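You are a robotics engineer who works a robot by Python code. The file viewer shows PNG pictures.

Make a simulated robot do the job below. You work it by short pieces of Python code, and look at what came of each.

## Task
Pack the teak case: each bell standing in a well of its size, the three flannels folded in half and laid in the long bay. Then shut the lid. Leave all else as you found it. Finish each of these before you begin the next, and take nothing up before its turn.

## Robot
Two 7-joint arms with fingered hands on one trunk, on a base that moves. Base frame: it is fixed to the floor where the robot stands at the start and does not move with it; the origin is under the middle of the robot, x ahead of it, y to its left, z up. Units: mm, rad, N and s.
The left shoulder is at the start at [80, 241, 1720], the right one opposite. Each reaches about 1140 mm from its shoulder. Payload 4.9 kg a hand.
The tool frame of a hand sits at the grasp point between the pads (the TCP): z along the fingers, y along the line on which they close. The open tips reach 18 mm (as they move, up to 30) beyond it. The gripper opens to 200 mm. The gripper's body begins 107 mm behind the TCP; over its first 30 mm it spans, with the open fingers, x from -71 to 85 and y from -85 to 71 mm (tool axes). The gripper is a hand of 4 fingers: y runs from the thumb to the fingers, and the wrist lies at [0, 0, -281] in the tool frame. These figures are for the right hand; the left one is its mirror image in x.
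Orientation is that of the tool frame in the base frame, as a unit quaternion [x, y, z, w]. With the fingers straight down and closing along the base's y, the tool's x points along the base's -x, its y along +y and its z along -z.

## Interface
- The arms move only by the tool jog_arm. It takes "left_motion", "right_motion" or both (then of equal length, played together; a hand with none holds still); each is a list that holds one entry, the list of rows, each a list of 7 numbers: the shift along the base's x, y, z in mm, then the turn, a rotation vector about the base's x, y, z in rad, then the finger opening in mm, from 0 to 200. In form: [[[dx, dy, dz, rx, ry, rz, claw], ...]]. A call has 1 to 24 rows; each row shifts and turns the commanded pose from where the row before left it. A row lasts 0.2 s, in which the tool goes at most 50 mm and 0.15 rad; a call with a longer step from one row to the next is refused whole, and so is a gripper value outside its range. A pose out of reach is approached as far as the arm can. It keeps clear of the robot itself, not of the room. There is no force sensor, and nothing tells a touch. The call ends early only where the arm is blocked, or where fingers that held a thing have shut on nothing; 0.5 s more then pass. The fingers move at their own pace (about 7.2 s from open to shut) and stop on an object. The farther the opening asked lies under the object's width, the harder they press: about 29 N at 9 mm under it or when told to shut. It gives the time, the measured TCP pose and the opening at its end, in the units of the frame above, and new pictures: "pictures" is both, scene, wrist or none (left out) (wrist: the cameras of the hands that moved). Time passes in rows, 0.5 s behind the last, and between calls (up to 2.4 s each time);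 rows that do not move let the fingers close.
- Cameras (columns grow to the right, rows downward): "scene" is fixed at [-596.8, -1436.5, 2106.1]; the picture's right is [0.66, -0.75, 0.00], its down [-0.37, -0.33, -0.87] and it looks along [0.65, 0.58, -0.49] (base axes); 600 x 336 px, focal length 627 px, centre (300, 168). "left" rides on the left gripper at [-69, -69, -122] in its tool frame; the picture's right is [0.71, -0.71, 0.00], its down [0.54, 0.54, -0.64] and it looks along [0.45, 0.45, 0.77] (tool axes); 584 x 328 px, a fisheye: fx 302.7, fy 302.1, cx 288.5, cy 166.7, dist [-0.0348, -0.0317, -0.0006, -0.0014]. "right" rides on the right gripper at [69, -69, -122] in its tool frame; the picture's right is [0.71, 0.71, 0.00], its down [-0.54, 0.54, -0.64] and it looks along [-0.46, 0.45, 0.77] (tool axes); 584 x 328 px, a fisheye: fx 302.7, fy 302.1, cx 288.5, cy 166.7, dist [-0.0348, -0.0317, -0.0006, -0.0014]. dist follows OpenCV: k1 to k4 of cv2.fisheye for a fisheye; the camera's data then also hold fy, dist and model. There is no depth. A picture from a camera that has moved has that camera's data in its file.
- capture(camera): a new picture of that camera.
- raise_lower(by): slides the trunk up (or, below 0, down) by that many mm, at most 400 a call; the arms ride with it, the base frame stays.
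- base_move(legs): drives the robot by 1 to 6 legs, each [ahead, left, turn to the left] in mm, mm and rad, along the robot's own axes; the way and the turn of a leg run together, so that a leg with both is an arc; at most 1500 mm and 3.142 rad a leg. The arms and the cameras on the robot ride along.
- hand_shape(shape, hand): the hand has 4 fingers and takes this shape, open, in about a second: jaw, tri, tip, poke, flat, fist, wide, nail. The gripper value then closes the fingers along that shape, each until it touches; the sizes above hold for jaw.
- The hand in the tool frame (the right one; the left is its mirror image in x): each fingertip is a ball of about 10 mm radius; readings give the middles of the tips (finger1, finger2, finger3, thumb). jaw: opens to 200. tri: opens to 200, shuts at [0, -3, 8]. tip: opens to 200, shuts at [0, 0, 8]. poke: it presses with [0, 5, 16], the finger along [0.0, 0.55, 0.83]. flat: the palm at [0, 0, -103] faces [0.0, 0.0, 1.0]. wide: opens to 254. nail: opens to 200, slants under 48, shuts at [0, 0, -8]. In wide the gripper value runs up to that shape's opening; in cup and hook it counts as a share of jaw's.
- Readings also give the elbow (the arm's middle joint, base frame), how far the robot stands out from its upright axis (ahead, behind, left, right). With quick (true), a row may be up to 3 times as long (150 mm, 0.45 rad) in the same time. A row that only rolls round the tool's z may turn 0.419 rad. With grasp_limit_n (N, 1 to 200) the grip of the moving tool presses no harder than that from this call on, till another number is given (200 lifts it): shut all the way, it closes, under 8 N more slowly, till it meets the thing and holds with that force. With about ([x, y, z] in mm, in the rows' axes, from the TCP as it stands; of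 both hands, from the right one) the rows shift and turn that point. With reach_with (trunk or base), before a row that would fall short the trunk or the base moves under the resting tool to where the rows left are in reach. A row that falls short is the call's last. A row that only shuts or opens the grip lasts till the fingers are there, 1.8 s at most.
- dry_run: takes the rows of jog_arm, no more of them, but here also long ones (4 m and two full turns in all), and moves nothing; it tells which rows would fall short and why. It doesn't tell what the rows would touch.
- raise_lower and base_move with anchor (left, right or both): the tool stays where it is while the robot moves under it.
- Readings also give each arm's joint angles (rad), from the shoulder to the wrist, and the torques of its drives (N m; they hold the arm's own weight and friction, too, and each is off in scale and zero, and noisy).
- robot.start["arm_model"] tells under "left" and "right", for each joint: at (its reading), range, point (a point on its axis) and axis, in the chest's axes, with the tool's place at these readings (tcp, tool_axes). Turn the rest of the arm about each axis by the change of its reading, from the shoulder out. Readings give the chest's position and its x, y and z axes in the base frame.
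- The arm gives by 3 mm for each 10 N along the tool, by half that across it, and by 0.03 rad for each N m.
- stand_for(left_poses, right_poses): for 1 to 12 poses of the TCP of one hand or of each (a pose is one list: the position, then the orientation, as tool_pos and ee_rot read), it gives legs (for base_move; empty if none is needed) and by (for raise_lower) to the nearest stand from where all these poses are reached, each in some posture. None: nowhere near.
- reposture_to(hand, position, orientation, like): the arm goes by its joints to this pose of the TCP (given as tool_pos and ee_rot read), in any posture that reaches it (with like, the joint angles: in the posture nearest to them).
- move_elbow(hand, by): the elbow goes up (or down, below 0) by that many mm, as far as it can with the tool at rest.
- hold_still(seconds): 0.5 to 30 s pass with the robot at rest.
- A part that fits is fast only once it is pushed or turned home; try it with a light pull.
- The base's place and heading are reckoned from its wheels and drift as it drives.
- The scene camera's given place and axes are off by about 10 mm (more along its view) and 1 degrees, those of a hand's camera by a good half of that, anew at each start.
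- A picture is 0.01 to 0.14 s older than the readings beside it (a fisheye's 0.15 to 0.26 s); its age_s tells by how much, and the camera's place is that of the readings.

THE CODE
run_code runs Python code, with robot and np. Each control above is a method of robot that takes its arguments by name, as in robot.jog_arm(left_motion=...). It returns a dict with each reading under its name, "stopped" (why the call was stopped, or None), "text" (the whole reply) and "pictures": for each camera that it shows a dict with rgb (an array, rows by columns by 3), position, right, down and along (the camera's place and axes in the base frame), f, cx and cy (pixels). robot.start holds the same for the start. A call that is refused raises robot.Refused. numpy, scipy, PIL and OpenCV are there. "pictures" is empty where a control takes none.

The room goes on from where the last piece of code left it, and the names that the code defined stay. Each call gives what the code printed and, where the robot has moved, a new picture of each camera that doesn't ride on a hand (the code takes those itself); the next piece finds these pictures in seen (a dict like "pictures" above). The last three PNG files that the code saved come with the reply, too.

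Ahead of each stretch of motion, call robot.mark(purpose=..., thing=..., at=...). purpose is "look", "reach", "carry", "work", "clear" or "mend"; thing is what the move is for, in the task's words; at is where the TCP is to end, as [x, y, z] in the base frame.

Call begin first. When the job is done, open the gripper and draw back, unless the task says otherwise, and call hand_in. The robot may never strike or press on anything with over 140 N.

Request:
begin()

```text
The code runs in /workdir/runs/start0.
time_s: 0.0
left_tool_pos: [655.8, 81.9, 1162.5]
left_ee_rot: [-0.001, 1.0, 0.001, -0.001]
left_gripper_width: 200.0
left_shape: jaw
left_fingertips: [[-110.0, -0.5, 8.5], [0.1, 110.0, 7.8], [110.0, -0.1, 8.7], [-0.4, -110.2, 8.2]]
left_joint angles: [-1.127, 0.794, 1.407, 1.621, -0.791, -1.723, 1.208]
left_joint torques: [1.07, 28.31, -9.38, 8.12, 0.04, 0.0, -0.09]
left_elbow: [256.0, -34.0, 1411.0]
right_tool_pos: [483.4, -476.3, 1125.0]
right_ee_rot: [-0.001, 1.0, 0.0, -0.001]
right_gripper_width: 200.0
right_shape: jaw
right_fingertips: [[108.4, -0.6, 7.8], [0.0, 109.0, 7.8], [-109.0, -0.1, 8.8], [0.2, -111.0, 7.5]]
right_joint angles: [1.735, 0.754, -1.785, 1.934, 0.737, -1.693, -1.335]
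right_joint torques: [2.47, 17.99, 11.65, 10.53, 0.05, -0.19, -0.05]
right_elbow: [71.0, -543.0, 1388.0]
trunk travel left (down, up): [-738.0, 102.0]
robot x, y, heading: [-4.3, -1.0, 0.001]
stands out: [780.0, 300.0, 350.0, 630.0]
chest position: [5.5, -4.4, 1719.8]
chest axes: [[1.0, 0.0, -0.0032], [0.0, 1.0, 0.0026], [0.0032, -0.0026, 1.0]]
at 0 s; pictures: scene
```

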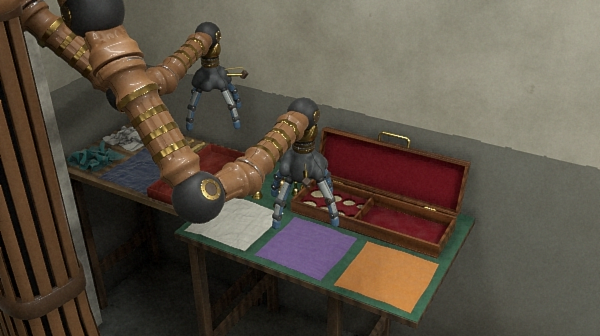

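```python
from PIL import Image
import cv2, json
print(robot.start.keys())
def save(p,name,s=2):
    im=Image.fromarray(p['rgb']); im=im.resize((im.width*s,im.height*s),Image.LANCZOS); im.save(name)
P={}
for c in ['scene','left','right']:
    r=robot.capture(camera=c)
    P[c]=r['pictures'][c]
    print(c,{k:v for k,v in P[c].items() if k!='rgb'})
    save(P[c],c+'.png',3 if c=='scene' else 2)
print(r['text'])
print(robot.start['arm_model'])
print([m for m in dir(robot) if not m.startswith('_')])
```

```text
dict_keys(['stopped', 'text', 'time_s', 'left_tool_pos', 'left_ee_rot', 'left_gripper_width', 'left_shape', 'left_fingertips', 'left_joint angles', 'left_joint torques', 'left_elbow', 'right_tool_pos', 'right_ee_rot', 'right_gripper_width', 'right_shape', 'right_fingertips', 'right_joint angles', 'right_joint torques', 'right_elbow', 'trunk travel left (down, up)', 'robot x, y, heading', 'stands out', 'chest position', 'chest axes', 'pictures', 'arm_model'])
scene {'position': array([ -596.8, -1436.5,  2106.1]), 'right': array([ 0.6624, -0.7491,  0.    ]), 'down': array([-0.3685, -0.3258, -0.8707]), 'along': array([ 0.6523,  0.5767, -0.4919]), 'f': 627.0, 'cx': 300.0, 'cy': 168.0, 'age_s': 0.032}
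left {'position': array([ 724.9,   13.4, 1284.4]), 'right': array([-7.058e-01, -7.084e-01, -2.000e-04]), 'down': array([-0.5417,  0.5396,  0.6445]), 'along': array([-0.4564,  0.4551, -0.7646]), 'f': 302.7, 'cx': 288.5, 'cy': 166.7, 'fy': 302.1, 'dist': array([-0.0348, -0.0317, -0.0006, -0.0014]), 'model': 'fisheye', 'age_s': 0.18}
right {'position': array([ 413.6, -545. , 1247.3]), 'right': array([-0.7085,  0.7057,  0.0013]), 'down': array([0.541 , 0.5419, 0.6431]), 'along': array([ 0.4532,  0.4563, -0.7658]), 'f': 302.7, 'cx': 288.5, 'cy': 166.7, 'fy': 302.1, 'dist': array([-0.0348, -0.0317, -0.0006, -0.0014]), 'model': 'fisheye', 'age_s': 0.214}
taken
{'left': {'at': [-1.12731, 0.79412, 1.40674, 1.62089, -0.79046, -1.72212, 1.20812], 'range': [[-1.8675, 1.8675], [-1.15192, 2.16421], [-2.56563, 2.56563], [0.03491, 2.56563], [-2.86234, 2.86234], [-2.00713, 2.00713], [-3.00197, 3.00197]], 'point': [[74.1, 245.6, 110.1], [74.5, 245.4, -0.2], [115.9, 158.7, -93.9], [251.3, -30.3, -307.6], [387.9, -9.9, -315.9], [647.1, 89.0, -272.8], [647.4, 88.7, -342.8]], 'axis': [[-0.0032, 0.0026, 1.0], [-0.9033, -0.429, -0.0018], [-0.3082, 0.6461, 0.6982], [0.1468, -0.6929, 0.7059], [-0.9233, -0.3521, -0.1536], [0.3556, -0.9346, 0.0053], [-0.0045, 0.0039, 1.0]], 'slides': [False, False, False, False, False, False, False], 'tcp': [648.3, 87.9, -553.5], 'tool_axes': [[-1.0, -0.0009, -0.0045], [-0.0009, 1.0, -0.0039], [0.0045, -0.0039, -1.0]]}, 'right': {'at': [1.73503, 0.75328, -1.7846, 1.9347, 0.7367, -1.69367, -1.33448], 'range': [[-1.8675, 1.8675], [-1.15192, 2.16421], [-2.56563, 2.56563], [0.03491, 2.56563], [-2.86234, 2.86234], [-2.00713, 2.00713], [-3.00197, 3.00197]], 'point': [[74.1, -236.2, 111.3], [74.5, -236.5, 1.0], [59.8, -327.3, -96.7], [66.5, -539.5, -330.5], [204.2, -534.9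, -344.0], [474.8, -469.2, -308.5], [475.2, -469.5, -378.5]], 'axis': [[0.0032, -0.0026, -1.0], [-0.9865, 0.1635, -0.0036], [-0.1095, -0.6767, -0.728], [0.0907, -0.7362, 0.6707], [0.964, 0.234, 0.1264], [0.2351, -0.9719, 0.0057], [0.0051, -0.0046, -1.0]], 'slides': [False, False, False, False, False, False, False], 'tcp': [476.2, -470.5, -589.2], 'tool_axes': [[-1.0, -0.0011, -0.0051], [-0.0011, 1.0, -0.0046], [0.0051, -0.0046, -1.0]]}}
['Refused', 'start']
at 0 s; pictures: scene.png, left.png, right.png
```

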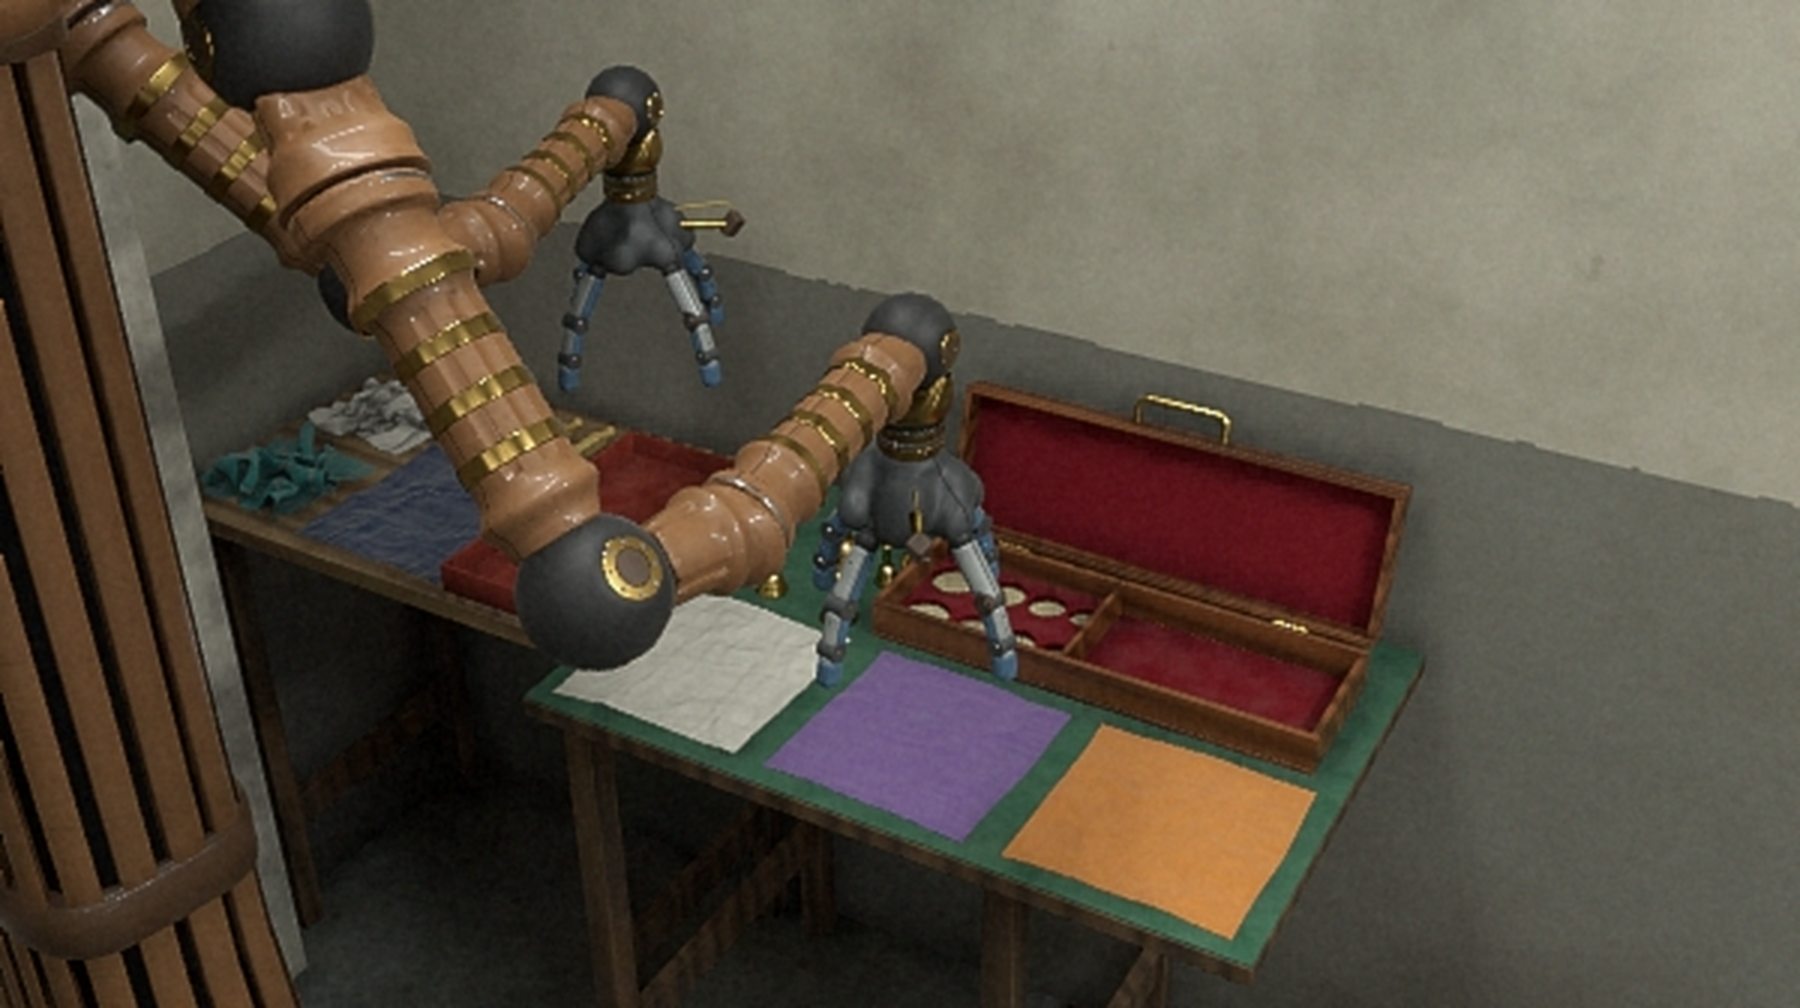

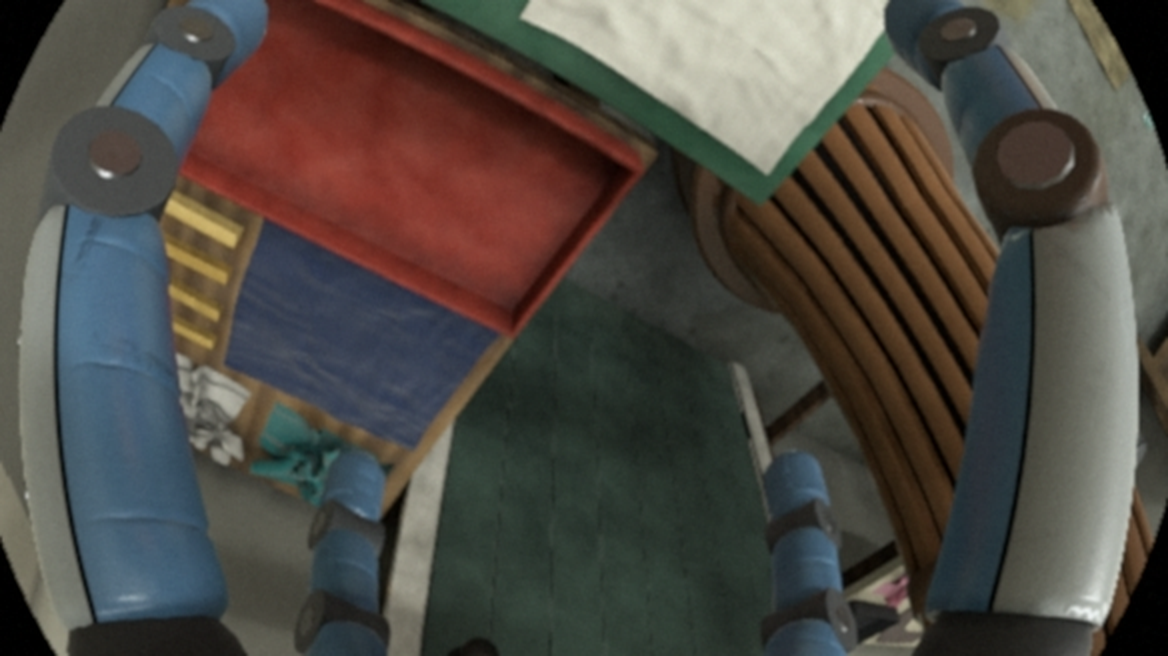

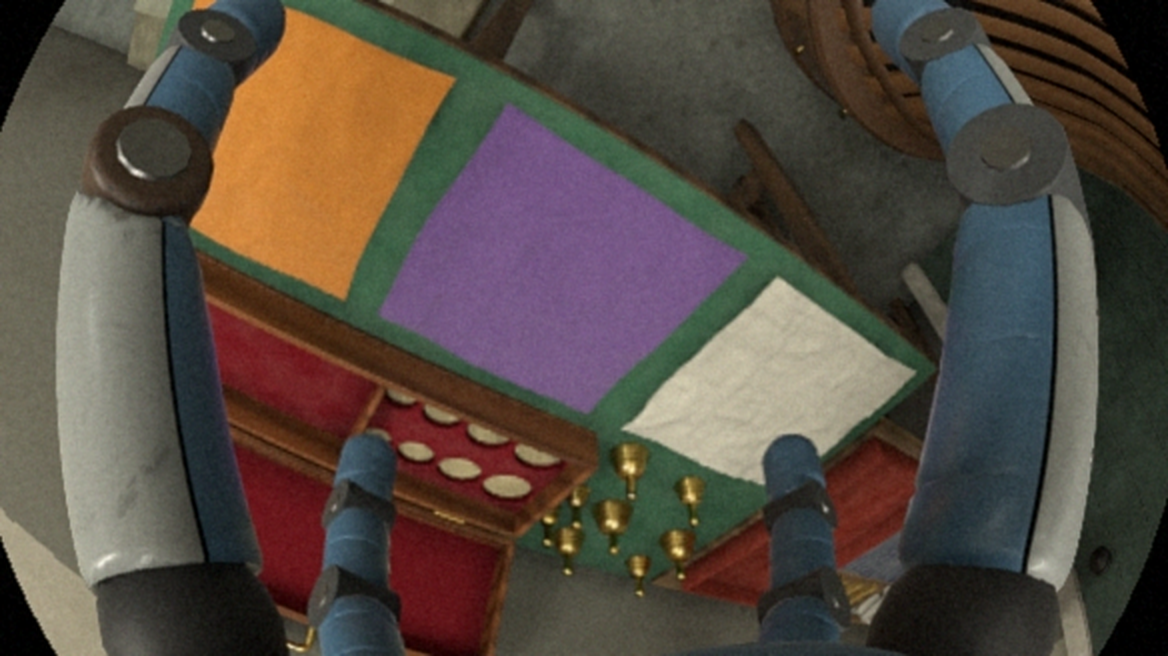

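```python
from scipy.spatial.transform import Rotation as Rot
from scipy.optimize import least_squares
def camR(p): 
    M=np.array([p['right'],p['down'],p['along']],float)
    U,_,Vt=np.linalg.svd(M); return U@Vt
def proj(p,X):
    X=np.asarray(X,float); c=(X-p['position'])@camR(p).T
    if p.get('model')=='fisheye':
        r=np.hypot(c[...,0],c[...,1]); th=np.arctan2(r,c[...,2]); k=p['dist']
        td=th*(1+k[0]*th**2+k[1]*th**4+k[2]*th**6+k[3]*th**8)
        s=td/np.maximum(r,1e-9)
        return np.stack([p['cx']+p['f']*c[...,0]*s,p['cy']+p['fy']*c[...,1]*s],-1)
    return np.stack([p['cx']+p['f']*c[...,0]/c[...,2],p['cy']+p['f']*c[...,1]/c[...,2]],-1)
def ray(p,uv):
    u,v=uv
    if p.get('model')=='fisheye':
        x=(u-p['cx'])/p['f']; y=(v-p['cy'])/p['fy']; td=np.hypot(x,y); th=td; k=p['dist']
        for _ in range(30):
            f=th*(1+k[0]*th**2+k[1]*th**4+k[2]*th**6+k[3]*th**8)-td
            th-=f/(1+3*k[0]*th**2+5*k[1]*th**4+7*k[2]*th**6+9*k[3]*th**8)
        d=np.array([x/td*np.sin(th),y/td*np.sin(th),np.cos(th)])
    else:
        d=np.array([(u-p['cx'])/p['f'],(v-p['cy'])/p['f'],1.]); d/=np.linalg.norm(d)
    return camR(p).T@d
def onz(p,uv,z):
    d=ray(p,uv); return p['position']+d*(z-p['position'][2])/d[2]
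def tri(obs):
    A=np.zeros((3,3)); b=np.zeros(3)
    for p,uv in obs:
        d=ray(p,uv); M=np.eye(3)-np.outer(d,d); A+=M; b+=M@p['position']
    X=np.linalg.solve(A,b)
    return X,[np.round(proj(p,X)-uv,1) for p,uv in obs]
def cap(c,n=6):
    ps=[robot.capture(camera=c)['pictures'][c] for _ in range(n)]
    p=dict(ps[-1]); p['rgb']=np.mean([q['rgb'].astype(float) for q in ps],0).round().astype(np.uint8)
    return p
def crop(p,box,s,name,grid=10,gain=1.0,pts=None):
    x0,y0,x1,y1=box
    im=cv2.resize(p['rgb'][y0:y1,x0:x1],None,fx=s,fy=s,interpolation=cv2.INTER_CUBIC)
    im=np.clip(255*(im/255.)**(1/gain),0,255).astype(np.uint8).copy()
    if grid:
        for x in range((x0//grid+1)*grid,x1,grid):
            X=int((x-x0+.5)*s); cv2.line(im,(X,0),(X,8),(255,255,0),1); 
            if x%(2*grid)==0: cv2.putText(im,str(x),(X-12,20),0,.4,(255,255,0),1)
        for y in range((y0//grid+1)*grid,y1,grid):
            Y=int((y-y0+.5)*s); cv2.line(im,(0,Y),(8,Y),(255,255,0),1)
            if y%(2*grid)==0: cv2.putText(im,str(y),(10,Y+4),0,.4,(255,255,0),1)
    if pts is not None:
        for u,v in pts: cv2.circle(im,(int((u-x0+.5)*s),int((v-y0+.5)*s)),2,(0,255,255),-1)
    Image.fromarray(im).save(name)
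for c in ['scene','left','right']: P[c]=cap(c,8)
P0=dict(P)
S=P['scene'];R_=P['right'];L_=P['left']
f3=lambda u,v:((u+.5)/3-.5,(v+.5)/3-.5); f2=lambda u,v:((u+.5)/2-.5,(v+.5)/2-.5)
for n,a,b in [('pur NL',(767,765),(745,258)),('pur NR',(963,841),(508,104)),('pur FR',(1070,714),(380,316)),('pur FL',(884,652),(588,413)),('or NL',(1003,854),(456,78)),('or FL',(1102,725),(345,299)),('wh NR',(735,752),(778,277)),('wh NL',(553,691),(916,373)),('tab NL',(525,695),(935,368))]:
    print(n,*tri([(S,f3(*a)),(R_,f2(*b))]))
print(tri([(L_,f2(768,173)),(R_,f2(916,373))]))
print(tri([(L_,f2(768,173)),(S,f3(553,691))]))
crop(R_,(170,180,390,328),6,'a.png',gain=1.3)
crop(S,(230,110,490,330),5,'b.png',gain=1.3)
```

```text
pur NL [ 483.16415978 -304.4084071   911.8316609 ] [array([1.9, 1.4]), array([4.2, 3.1])]
pur NR [ 534.40028203 -501.6303747   891.07657607] [array([-4.3,  0.5]), array([-10.5,   0.6])]
pur FR [ 753.3215624  -460.46937188  890.00886715] [array([-6.2,  5. ]), array([-13. ,   8.8])]
pur FL [ 548.73663823 -401.85356401 1067.4256043 ] [array([0.1, 0.1]), array([0.5, 0.2])]
or NL [ 549.21798531 -537.76712376  882.36717039] [array([-5.2,  1.3]), array([-12.5,   2.2])]
or FL [ 776.42030854 -488.14583923  873.54811563] [array([-6.1,  5.7]), array([-12.3,   9.6])]
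wh NR [ 474.69997783 -269.15044825  911.69984503] [array([2.6, 2.4]), array([5.7, 5.1])]
wh NL [438.23494247 -13.40343766 872.71305252] [array([2.5, 6.2]), array([4.1, 9.8])]
tab NL [417.66904387  10.98273828 865.13236621] [array([2.6, 6.6]), array([ 4.2, 10. ])]
(array([442.30411192,  47.6496862 , 795.2674959 ]), [array([0.6, 2.1]), array([-1.5, -0.2])])
(array([475.66034524,  44.40495833, 850.34578569]), [array([-0.2,  1.7]), array([0.8, 0.3])])
at 0 s; pictures: a.png, b.png
```

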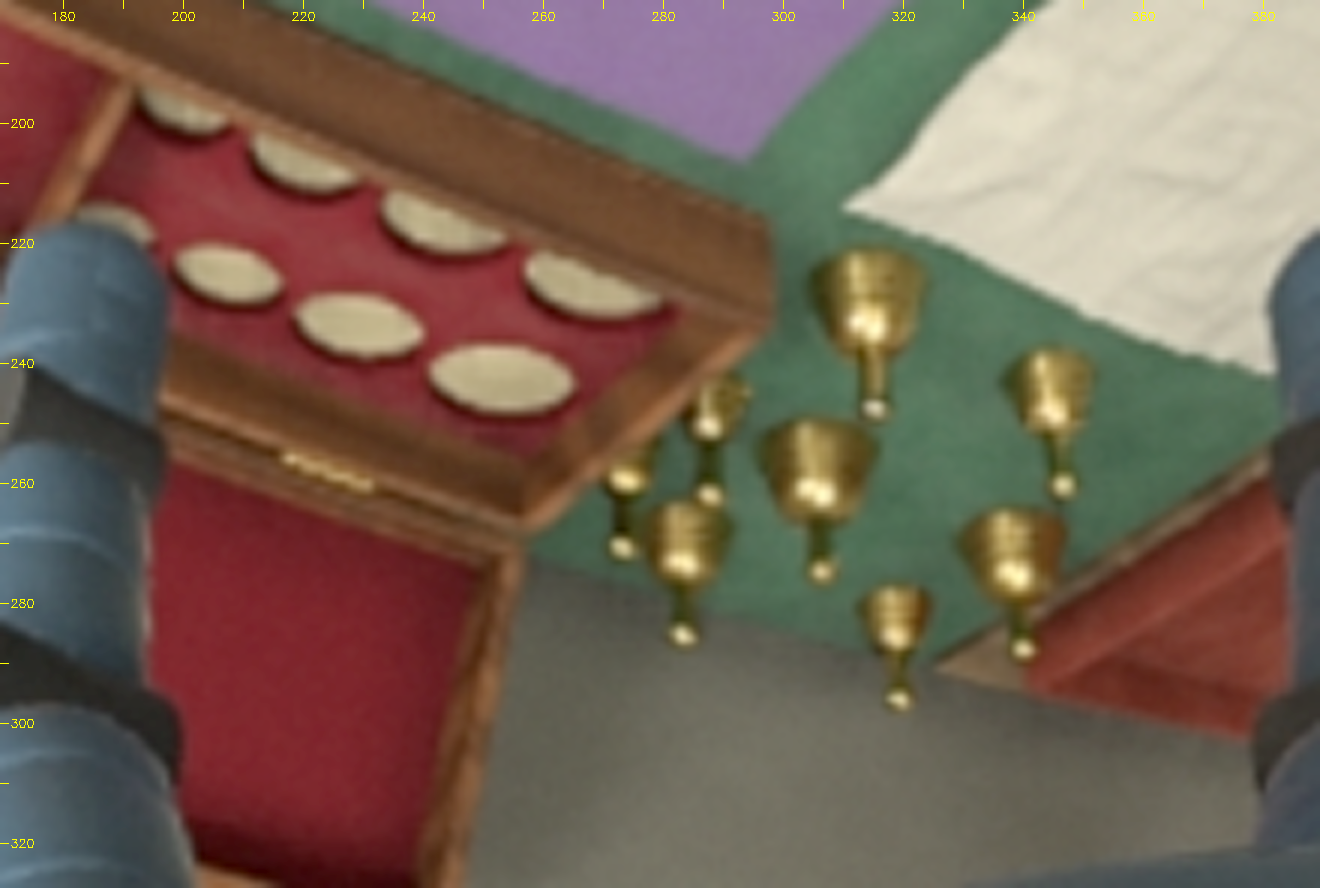

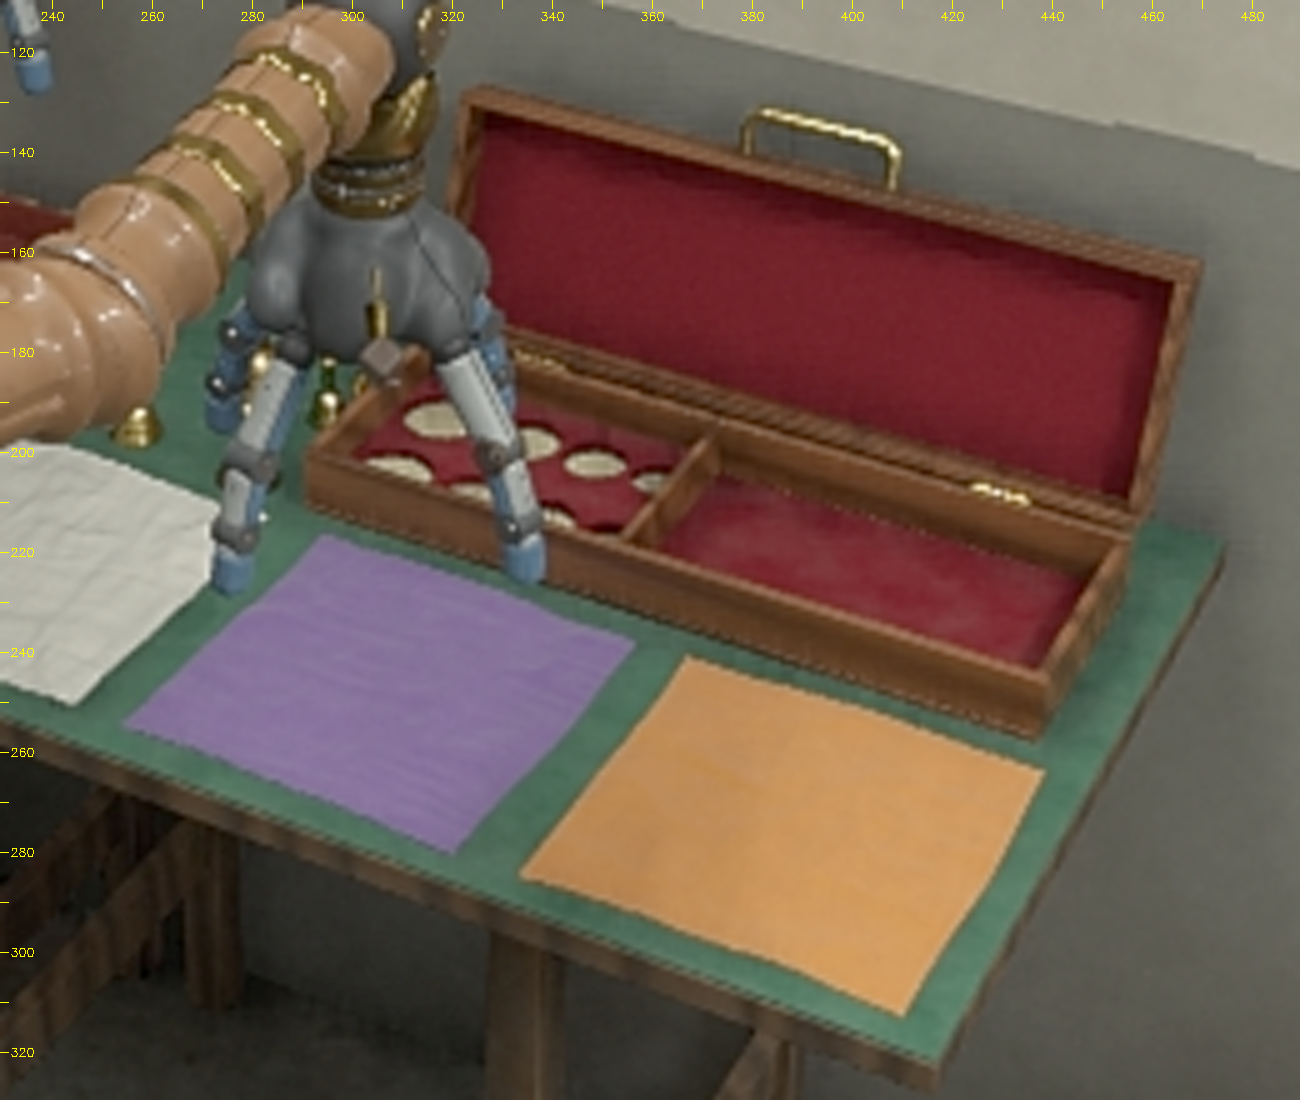

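```python
st=robot.start
def toolT(r,h): return np.array(r[h+'_tool_pos'],float),Rot.from_quat(r[h+'_ee_rot']).as_matrix()
def tipsW(r,h):
    t,R=toolT(r,h); return np.array(r[h+'_fingertips'])@R.T+t
pts=[]
for h in ['left','right']:
    t,R=toolT(st,h)
    pts+=list(tipsW(st,h))+[t+R@[0,0,-281],np.array(st[h+'_elbow'])]+[P0[h]['position']]
pts=np.array(pts); uv=proj(S,pts); print(np.round(np.c_[pts,uv],1))
crop(S,(160,10,360,240),5,'a.png',gain=1.3,pts=uv)
for h,n in (('left','b.png'),('right','c.png')):
    uv=proj(P0[h],tipsW(st,h)); print(h,uv)
    crop(P0[h],(0,0,584,328),3,n,gain=1.3,pts=uv)
print(st['right_ee_rot'],st['right_tool_pos'],st['right_fingertips'])
```

```text
[[ 765.8   81.6 1153.8  234.1  120.9]
 [ 655.5  191.9 1154.9  189.9  121.8]
 [ 545.8   81.6 1154.   185.8  142. ]
 [ 656.4  -28.3 1154.1  232.8  140.6]
 [ 656.4   81.3 1443.5  204.6   50.2]
 [ 256.   -34.  1411.   121.6  107. ]
 [ 724.9   13.4 1284.4  237.2   95.2]
 [ 375.  -477.1 1117.4  271.9  239.2]
 [ 483.2 -367.3 1117.2  270.3  207.8]
 [ 592.4 -476.2 1116.   323.6  206.3]
 [ 483.4 -587.3 1117.5  329.6  237.4]
 [ 484.  -476.3 1406.   298.6  128.3]
 [  71.  -543.  1388.   190.8  210.3]
 [ 413.6 -545.  1247.3  300.6  201.4]]
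left [[125.55480317  20.20075505]
 [184.94000619 234.10422558]
 [392.77264217 233.01062512]
 [453.01293112  20.47927971]]
right [[448.13446754  23.22156158]
 [390.15512814 233.84733788]
 [184.28877276 232.5694427 ]
 [120.90977196  22.25942051]]
[-0.001, 1.0, 0.0, -0.001] [483.4, -476.3, 1125.0] [[108.4, -0.6, 7.8], [0.0, 109.0, 7.8], [-109.0, -0.1, 8.8], [0.2, -111.0, 7.5]]
at 0 s; pictures: a.png, b.png, c.png
```

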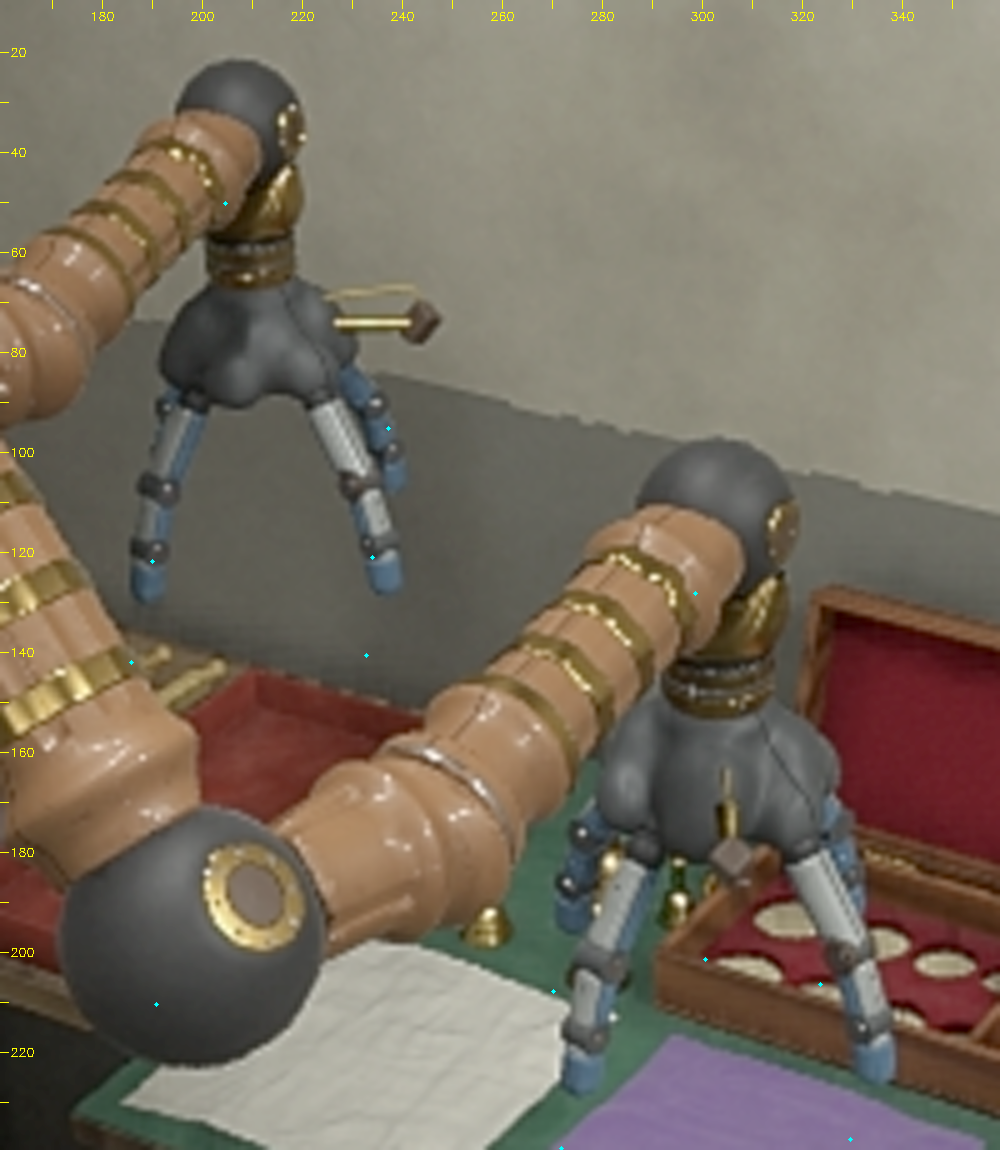

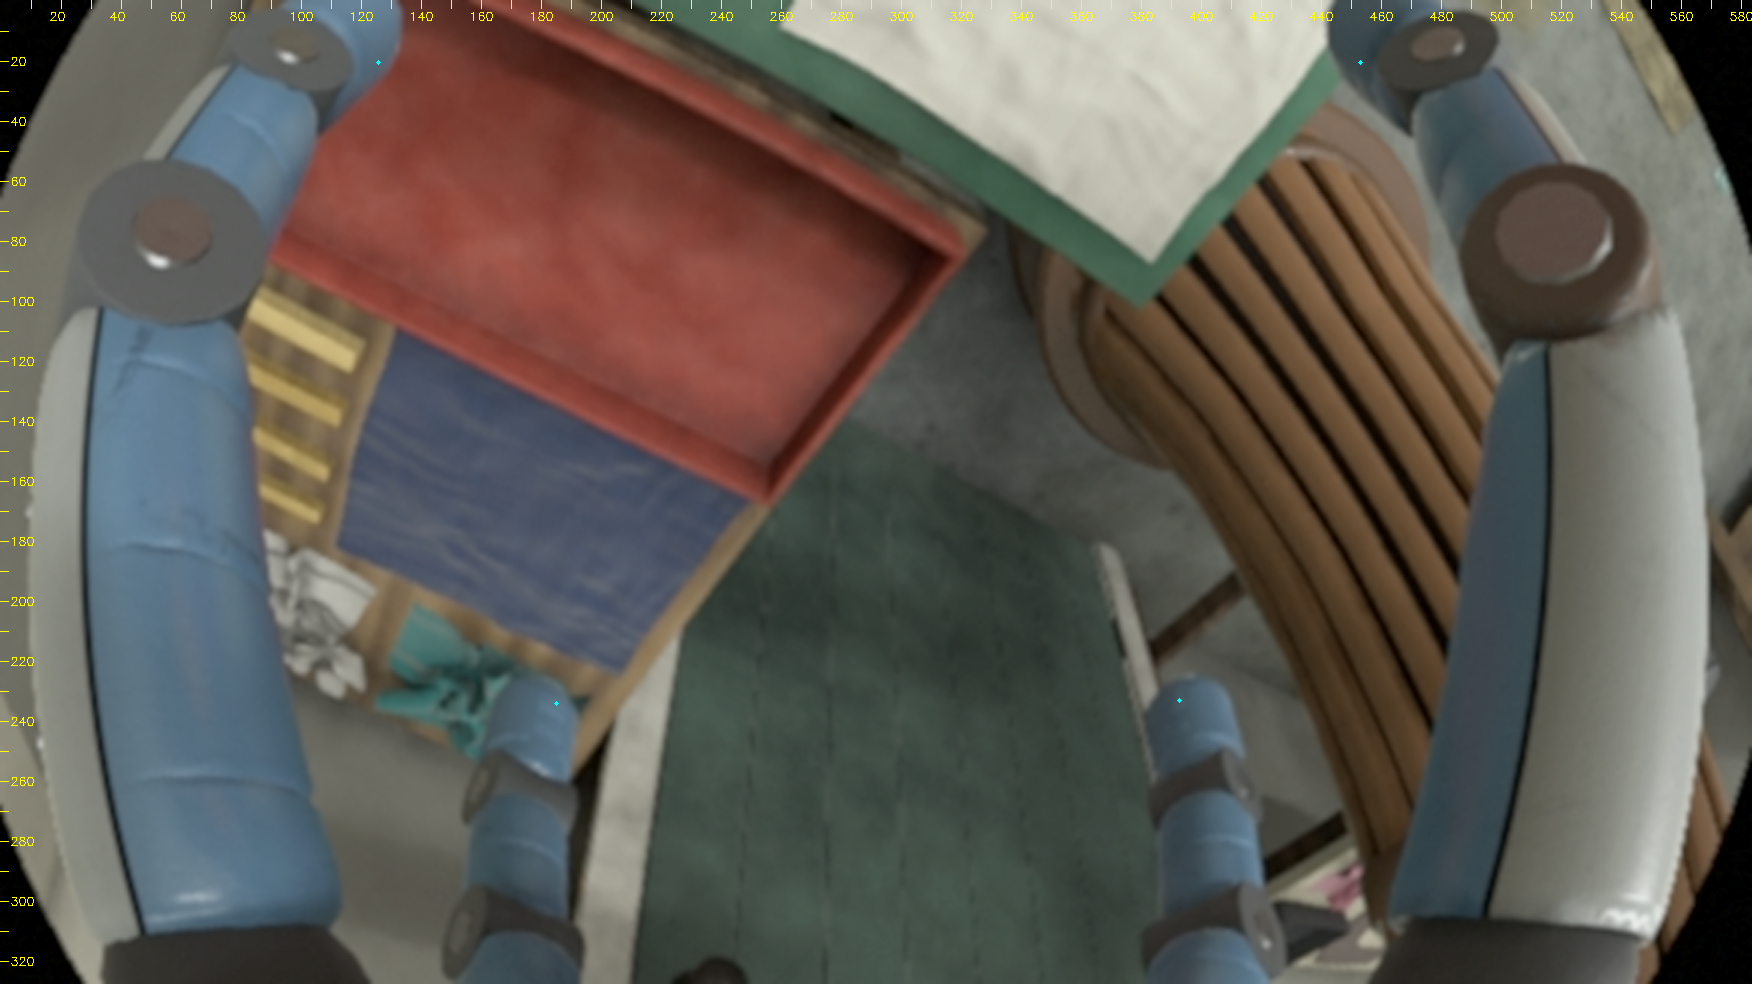

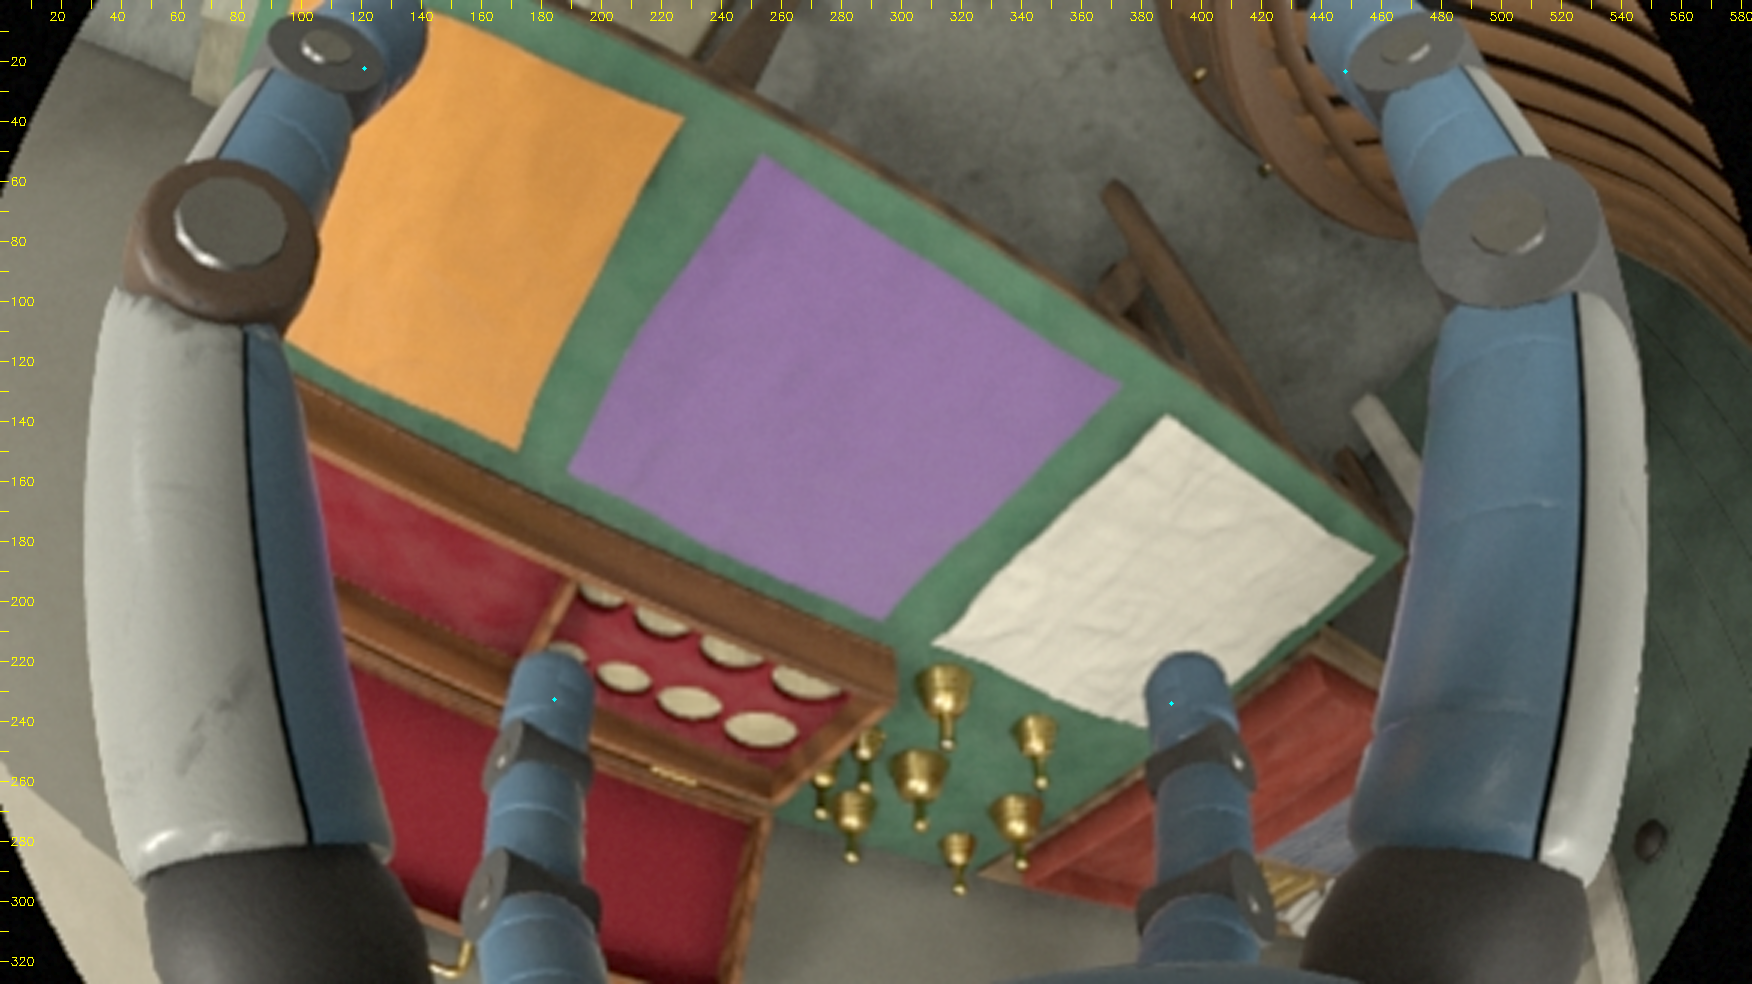

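```python
NOM={'right':dict(pos=np.array([69,-69,-122.])),'left':dict(pos=np.array([-69,-69,-122.]))}
def adj(p,d):
    # d: 3 shift (camera axes, mm), 3 rot (camera axes, rad)
    q=dict(p); R=camR(p); q['position']=p['position']+R.T@d[:3]
    R2=Rot.from_rotvec(d[3:6]).as_matrix().T@R
    q['right'],q['down'],q['along']=R2; return q
TL=tipsW(st,'left');TR=tipsW(st,'right')
known=[('scene',TL[0],(238.4,105.0),1),('scene',TL[2],(189.1,126.6),1),('scene',TL[3],(236.6,125.1),1),('scene',pts[4],(207.5,33.9),1),
('scene',TR[0],(276.1,224.3),1),('scene',TR[1],(274.1,192.5),1),('scene',TR[3],(334.5,221.9),1),('scene',pts[11],(302.9,113.5),1),('scene',pts[12],(198.1,196.5),2),
('right',TR[2],(183.7,230.5),1.5),('right',TR[1],(394.8,230.5),1.5),('left',TL[1],(177.5,238.5),1.5),('left',TL[2],(397,238.5),1.5)]
g=lambda u,v:(230+(u+.5)/5-.5,110+(v+.5)/5-.5)
LM={'purNL':[('scene',g(124,724)),('right',f3(1122,385))],'purNR':[('scene',g(453,854)),('right',f3(763,153))],'purFR':[('scene',g(637,644)),('right',f3(566,470))],'purFL':[('scene',g(323,535)),('right',f3(882,621))],
'orNL':[('scene',g(520,875)),('right',f3(685,117))],'orFL':[('scene',g(686,656)),('right',f3(517,452))],'whNR':[('scene',g(74,706)),('right',f3(1167,414))],
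'whNL':[('scene',(183.8,230)),('right',f3(1375,559)),('left',f3(1152,263))],'tabNL':[('scene',(174.3,231.8)),('right',f3(1404,552)),('left',f3(1143,307))],
'whFR':[('scene',g(268,516)),('right',f3(931,643))]}
names=list(LM)
def res(x):
    C={c:adj(P0[c],x[6*i:6*i+6]) for i,c in enumerate(['scene','left','right'])}
    r=[x[0:3]/[10,10,20],x[3:6]/.017,x[6:9]/5,x[9:12]/.01,x[12:15]/5,x[15:18]/.01]
    for c,X,uv,s in known: r.append((proj(C[c],X)-uv)/s)
    for i,n in enumerate(names):
        X=np.r_[x[19+2*i:21+2*i],x[18]+(0 if n.startswith('tab') else 2)]
        for c,uv in LM[n]: r.append((proj(C[c],X)-uv)/.7)
    return np.concatenate(r)
x0=np.r_[np.zeros(18),800,np.concatenate([onz(R_,LM[n][1][1],800)[:2] for n in names])]
sol=least_squares(res,x0,x_scale='jac'); x=sol.x
np.set_printoptions(precision=3,suppress=True,linewidth=150)
print(x[:19],sol.cost, np.sqrt(np.linalg.inv(sol.jac.T@sol.jac)[18,18])); print(np.round(sol.fun,1))
for i,n in enumerate(names): print(n,x[19+2*i:21+2*i])
CAL={c:x[6*i:6*i+6].copy() for i,c in enumerate(['scene','left','right'])}
ZT=x[18]
def ortho(p,z,xr,yr,s,name=None,gain=1.3,step=50):
    # image: up=+x, left=+y
    xs=np.arange(xr[1],xr[0],-1/s); ys=np.arange(yr[1],yr[0],-1/s)
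    X,Y=np.meshgrid(xs,ys,indexing='ij'); uv=proj(p,np.stack([X,Y,np.full_like(X,z)],-1)).astype(np.float32)
    im=cv2.remap(p['rgb'],uv[...,0],uv[...,1],cv2.INTER_CUBIC)
    im=np.clip(255*(im/255.)**(1/gain),0,255).astype(np.uint8).copy()
    if name:
        for x_ in range(int(np.ceil(xr[0]/step))*step,int(xr[1]),step):
            r=int((xr[1]-x_)*s); cv2.putText(im,str(x_),(2,r+4),0,.45,(255,255,0),1)
            for y_ in range(int(np.ceil(yr[0]/step))*step,int(yr[1]),step):
                c=int((yr[1]-y_)*s); cv2.drawMarker(im,(c,r),(0,255,255),cv2.MARKER_CROSS,5)
        for y_ in range(int(np.ceil(yr[0]/step))*step,int(yr[1]),step):
            c=int((yr[1]-y_)*s); cv2.putText(im,str(y_),(c-15,12),0,.45,(255,255,0),1)
        Image.fromarray(im).save(name)
    return im
ortho(adj(S,CAL['scene']),ZT,(350,1250),(-1000,300),1.1,'a.png')
ortho(adj(R_,CAL['right']),ZT,(350,1250),(-1000,300),1.1,'b.png')
```

```text
[ -3.36   -5.128   3.585  -0.028  -0.005   0.006   0.616  -0.97   10.966   0.001   0.003  -0.002  -0.613   1.776   4.851  -0.007  -0.005   0.003
 795.91 ] 9.966303359370727 2.8442110718956397
[-0.3 -0.5  0.2 -1.6 -0.3  0.4  0.1 -0.2  2.2  0.1  0.3 -0.2 -0.1  0.4  1.  -0.7 -0.5  0.3 -0.6  0.3  0.6  0.2  0.1  0.   0.1  0.3  0.8 -0.3  0.8
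 -0.1  0.  -0.1  0.1 -0.7 -1.1 -0.2  0.6 -0.3  0.   0.2  0.6  0.1 -0.7 -0.3 -0.4  0.3 -0.3  0.1 -0.2  0.2 -0.1  0.1 -0.1 -0.2 -0.  -0.1 -0.1 -0.2
 -0.1 -0.1 -0.5  0.2 -0.2  0.1  0.  -0.2  0.  -0.1 -0.4  0.4 -0.3  0.1 -0.   0.5  0.  -0.6 -0.5 -0.1  0.5 -0.6  0.4  0.8  0.6  0.2  0.2 -0.   0.2
 -0. ]
purNL [ 514.019 -230.617]
purNR [ 558.917 -476.906]
purFR [ 807.009 -433.131]
purFL [ 761.346 -185.399]
orNL [ 570.88  -520.285]
orFL [ 818.378 -466.481]
whNR [ 505.162 -192.429]
whNL [447.327  49.524]
tabNL [424.008  70.963]
whFR [ 752.857 -140.698]
at 0 s; pictures: a.png, b.png
```

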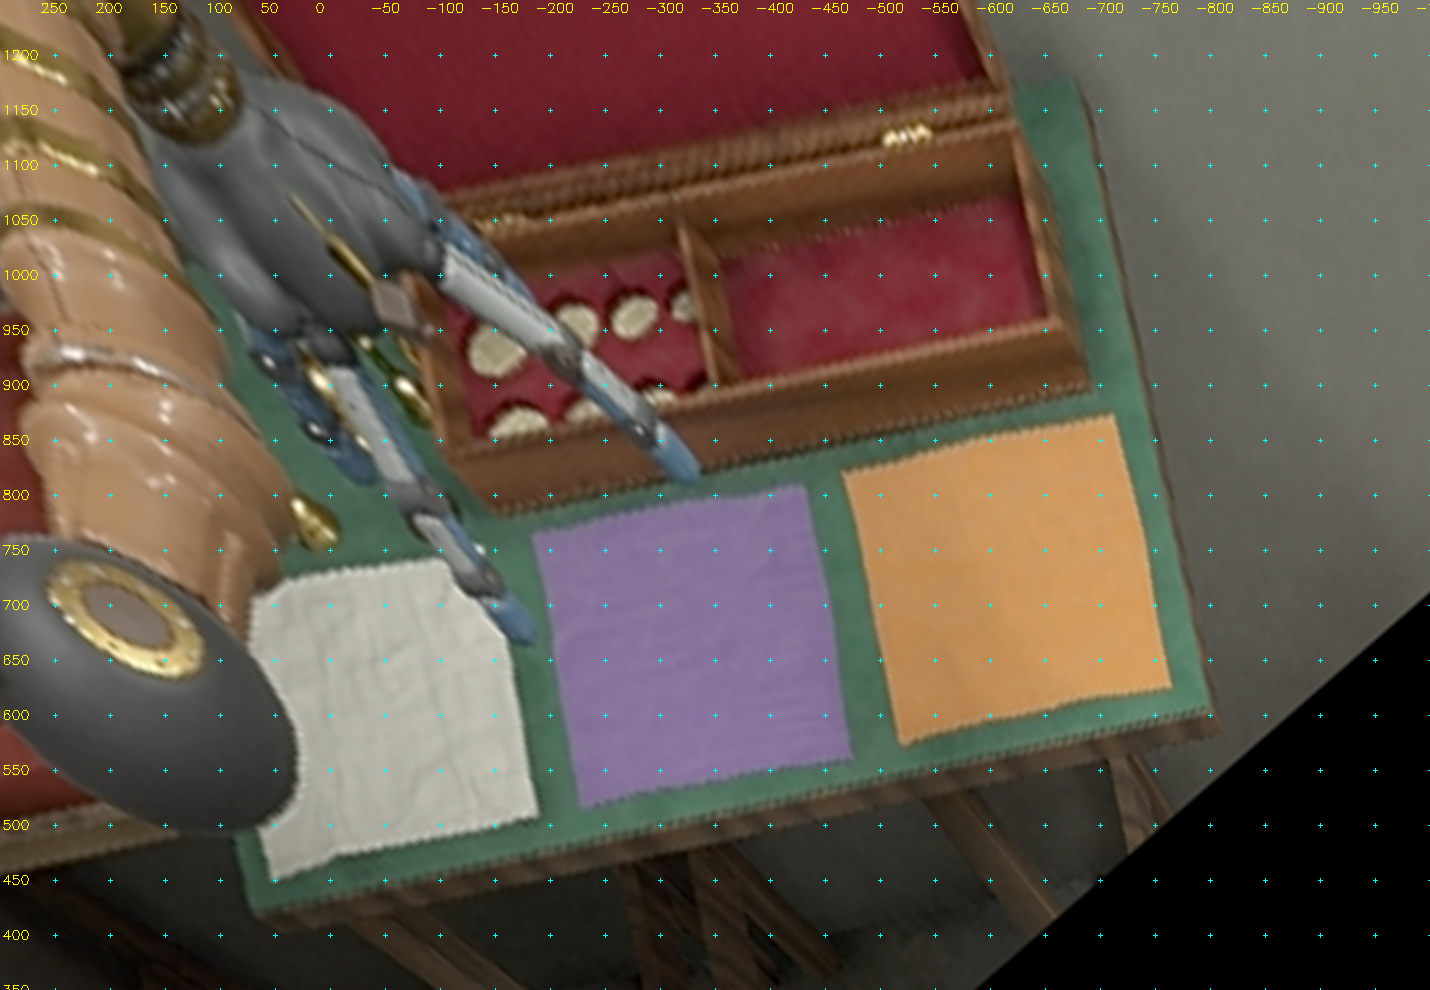

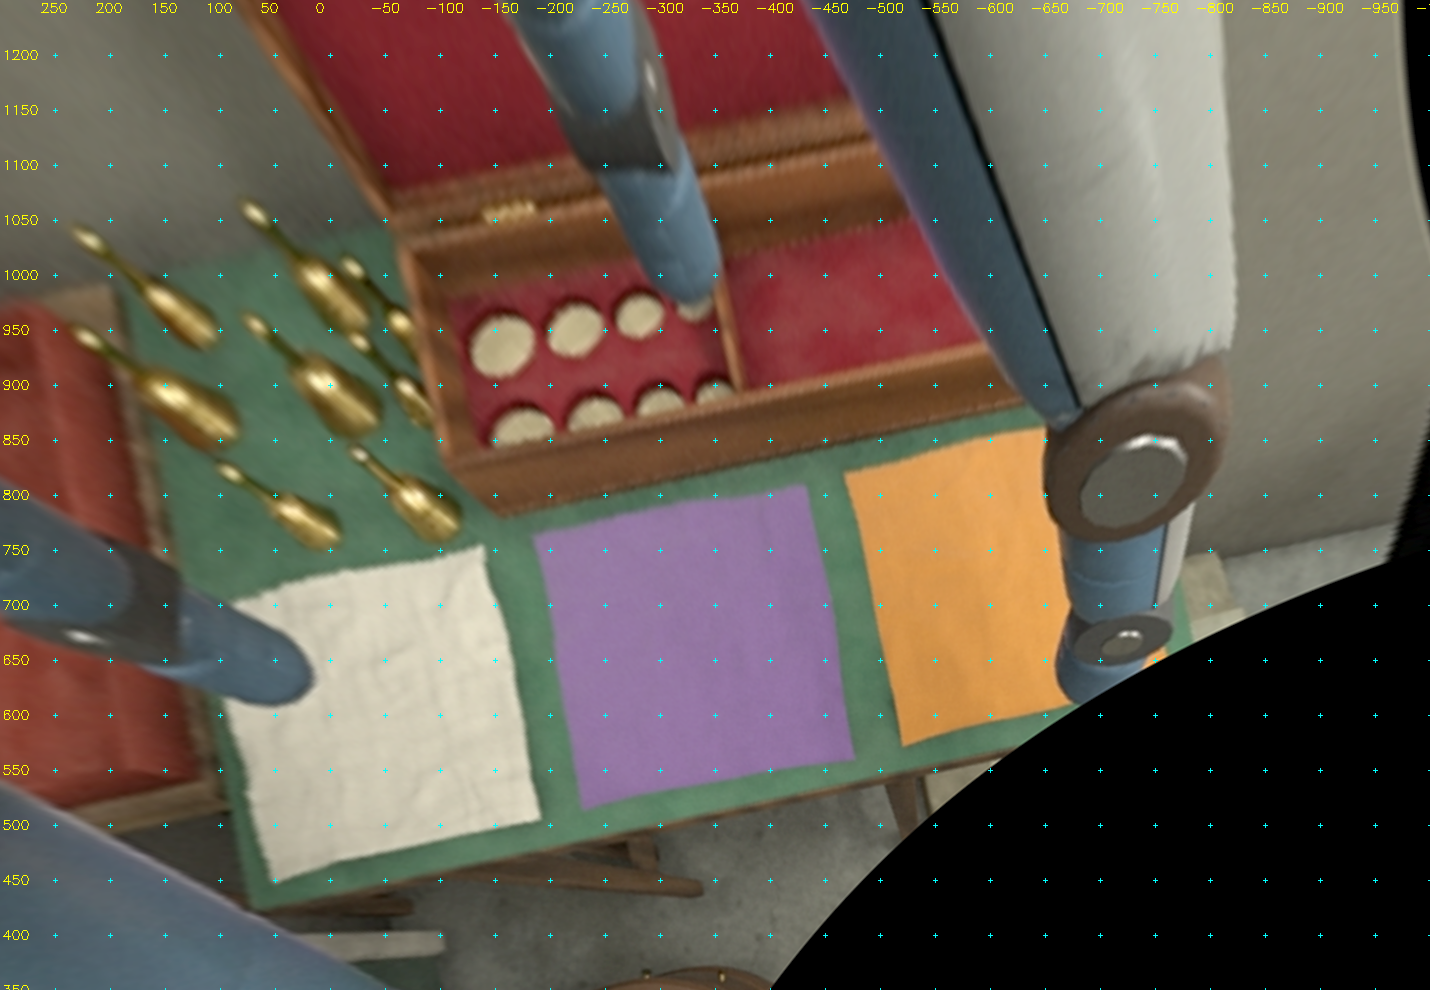

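```python
Sc=adj(S,CAL['scene']);Rc=adj(R_,CAL['right']);Lc=adj(L_,CAL['left'])
ortho(Rc,0,(-500,1300),(-1300,600),0.65,'a.png',gain=1.8,step=100)
ortho(Lc,0,(-500,1300),(-1300,600),0.65,'b.png',gain=1.8,step=100)
pp=[[-4,-1,z] for z in range(400,1800,100)]
for z in (800,1000,1200): pp+=[[-4+r*.93,-1-r*.37,z] for r in (100,150,200,250,300)]
crop(Sc,(0,0,600,336),3,'c.png',gain=1.8,pts=proj(Sc,pp))
```

```text
at 0 s; pictures: a.png, b.png, c.png
```

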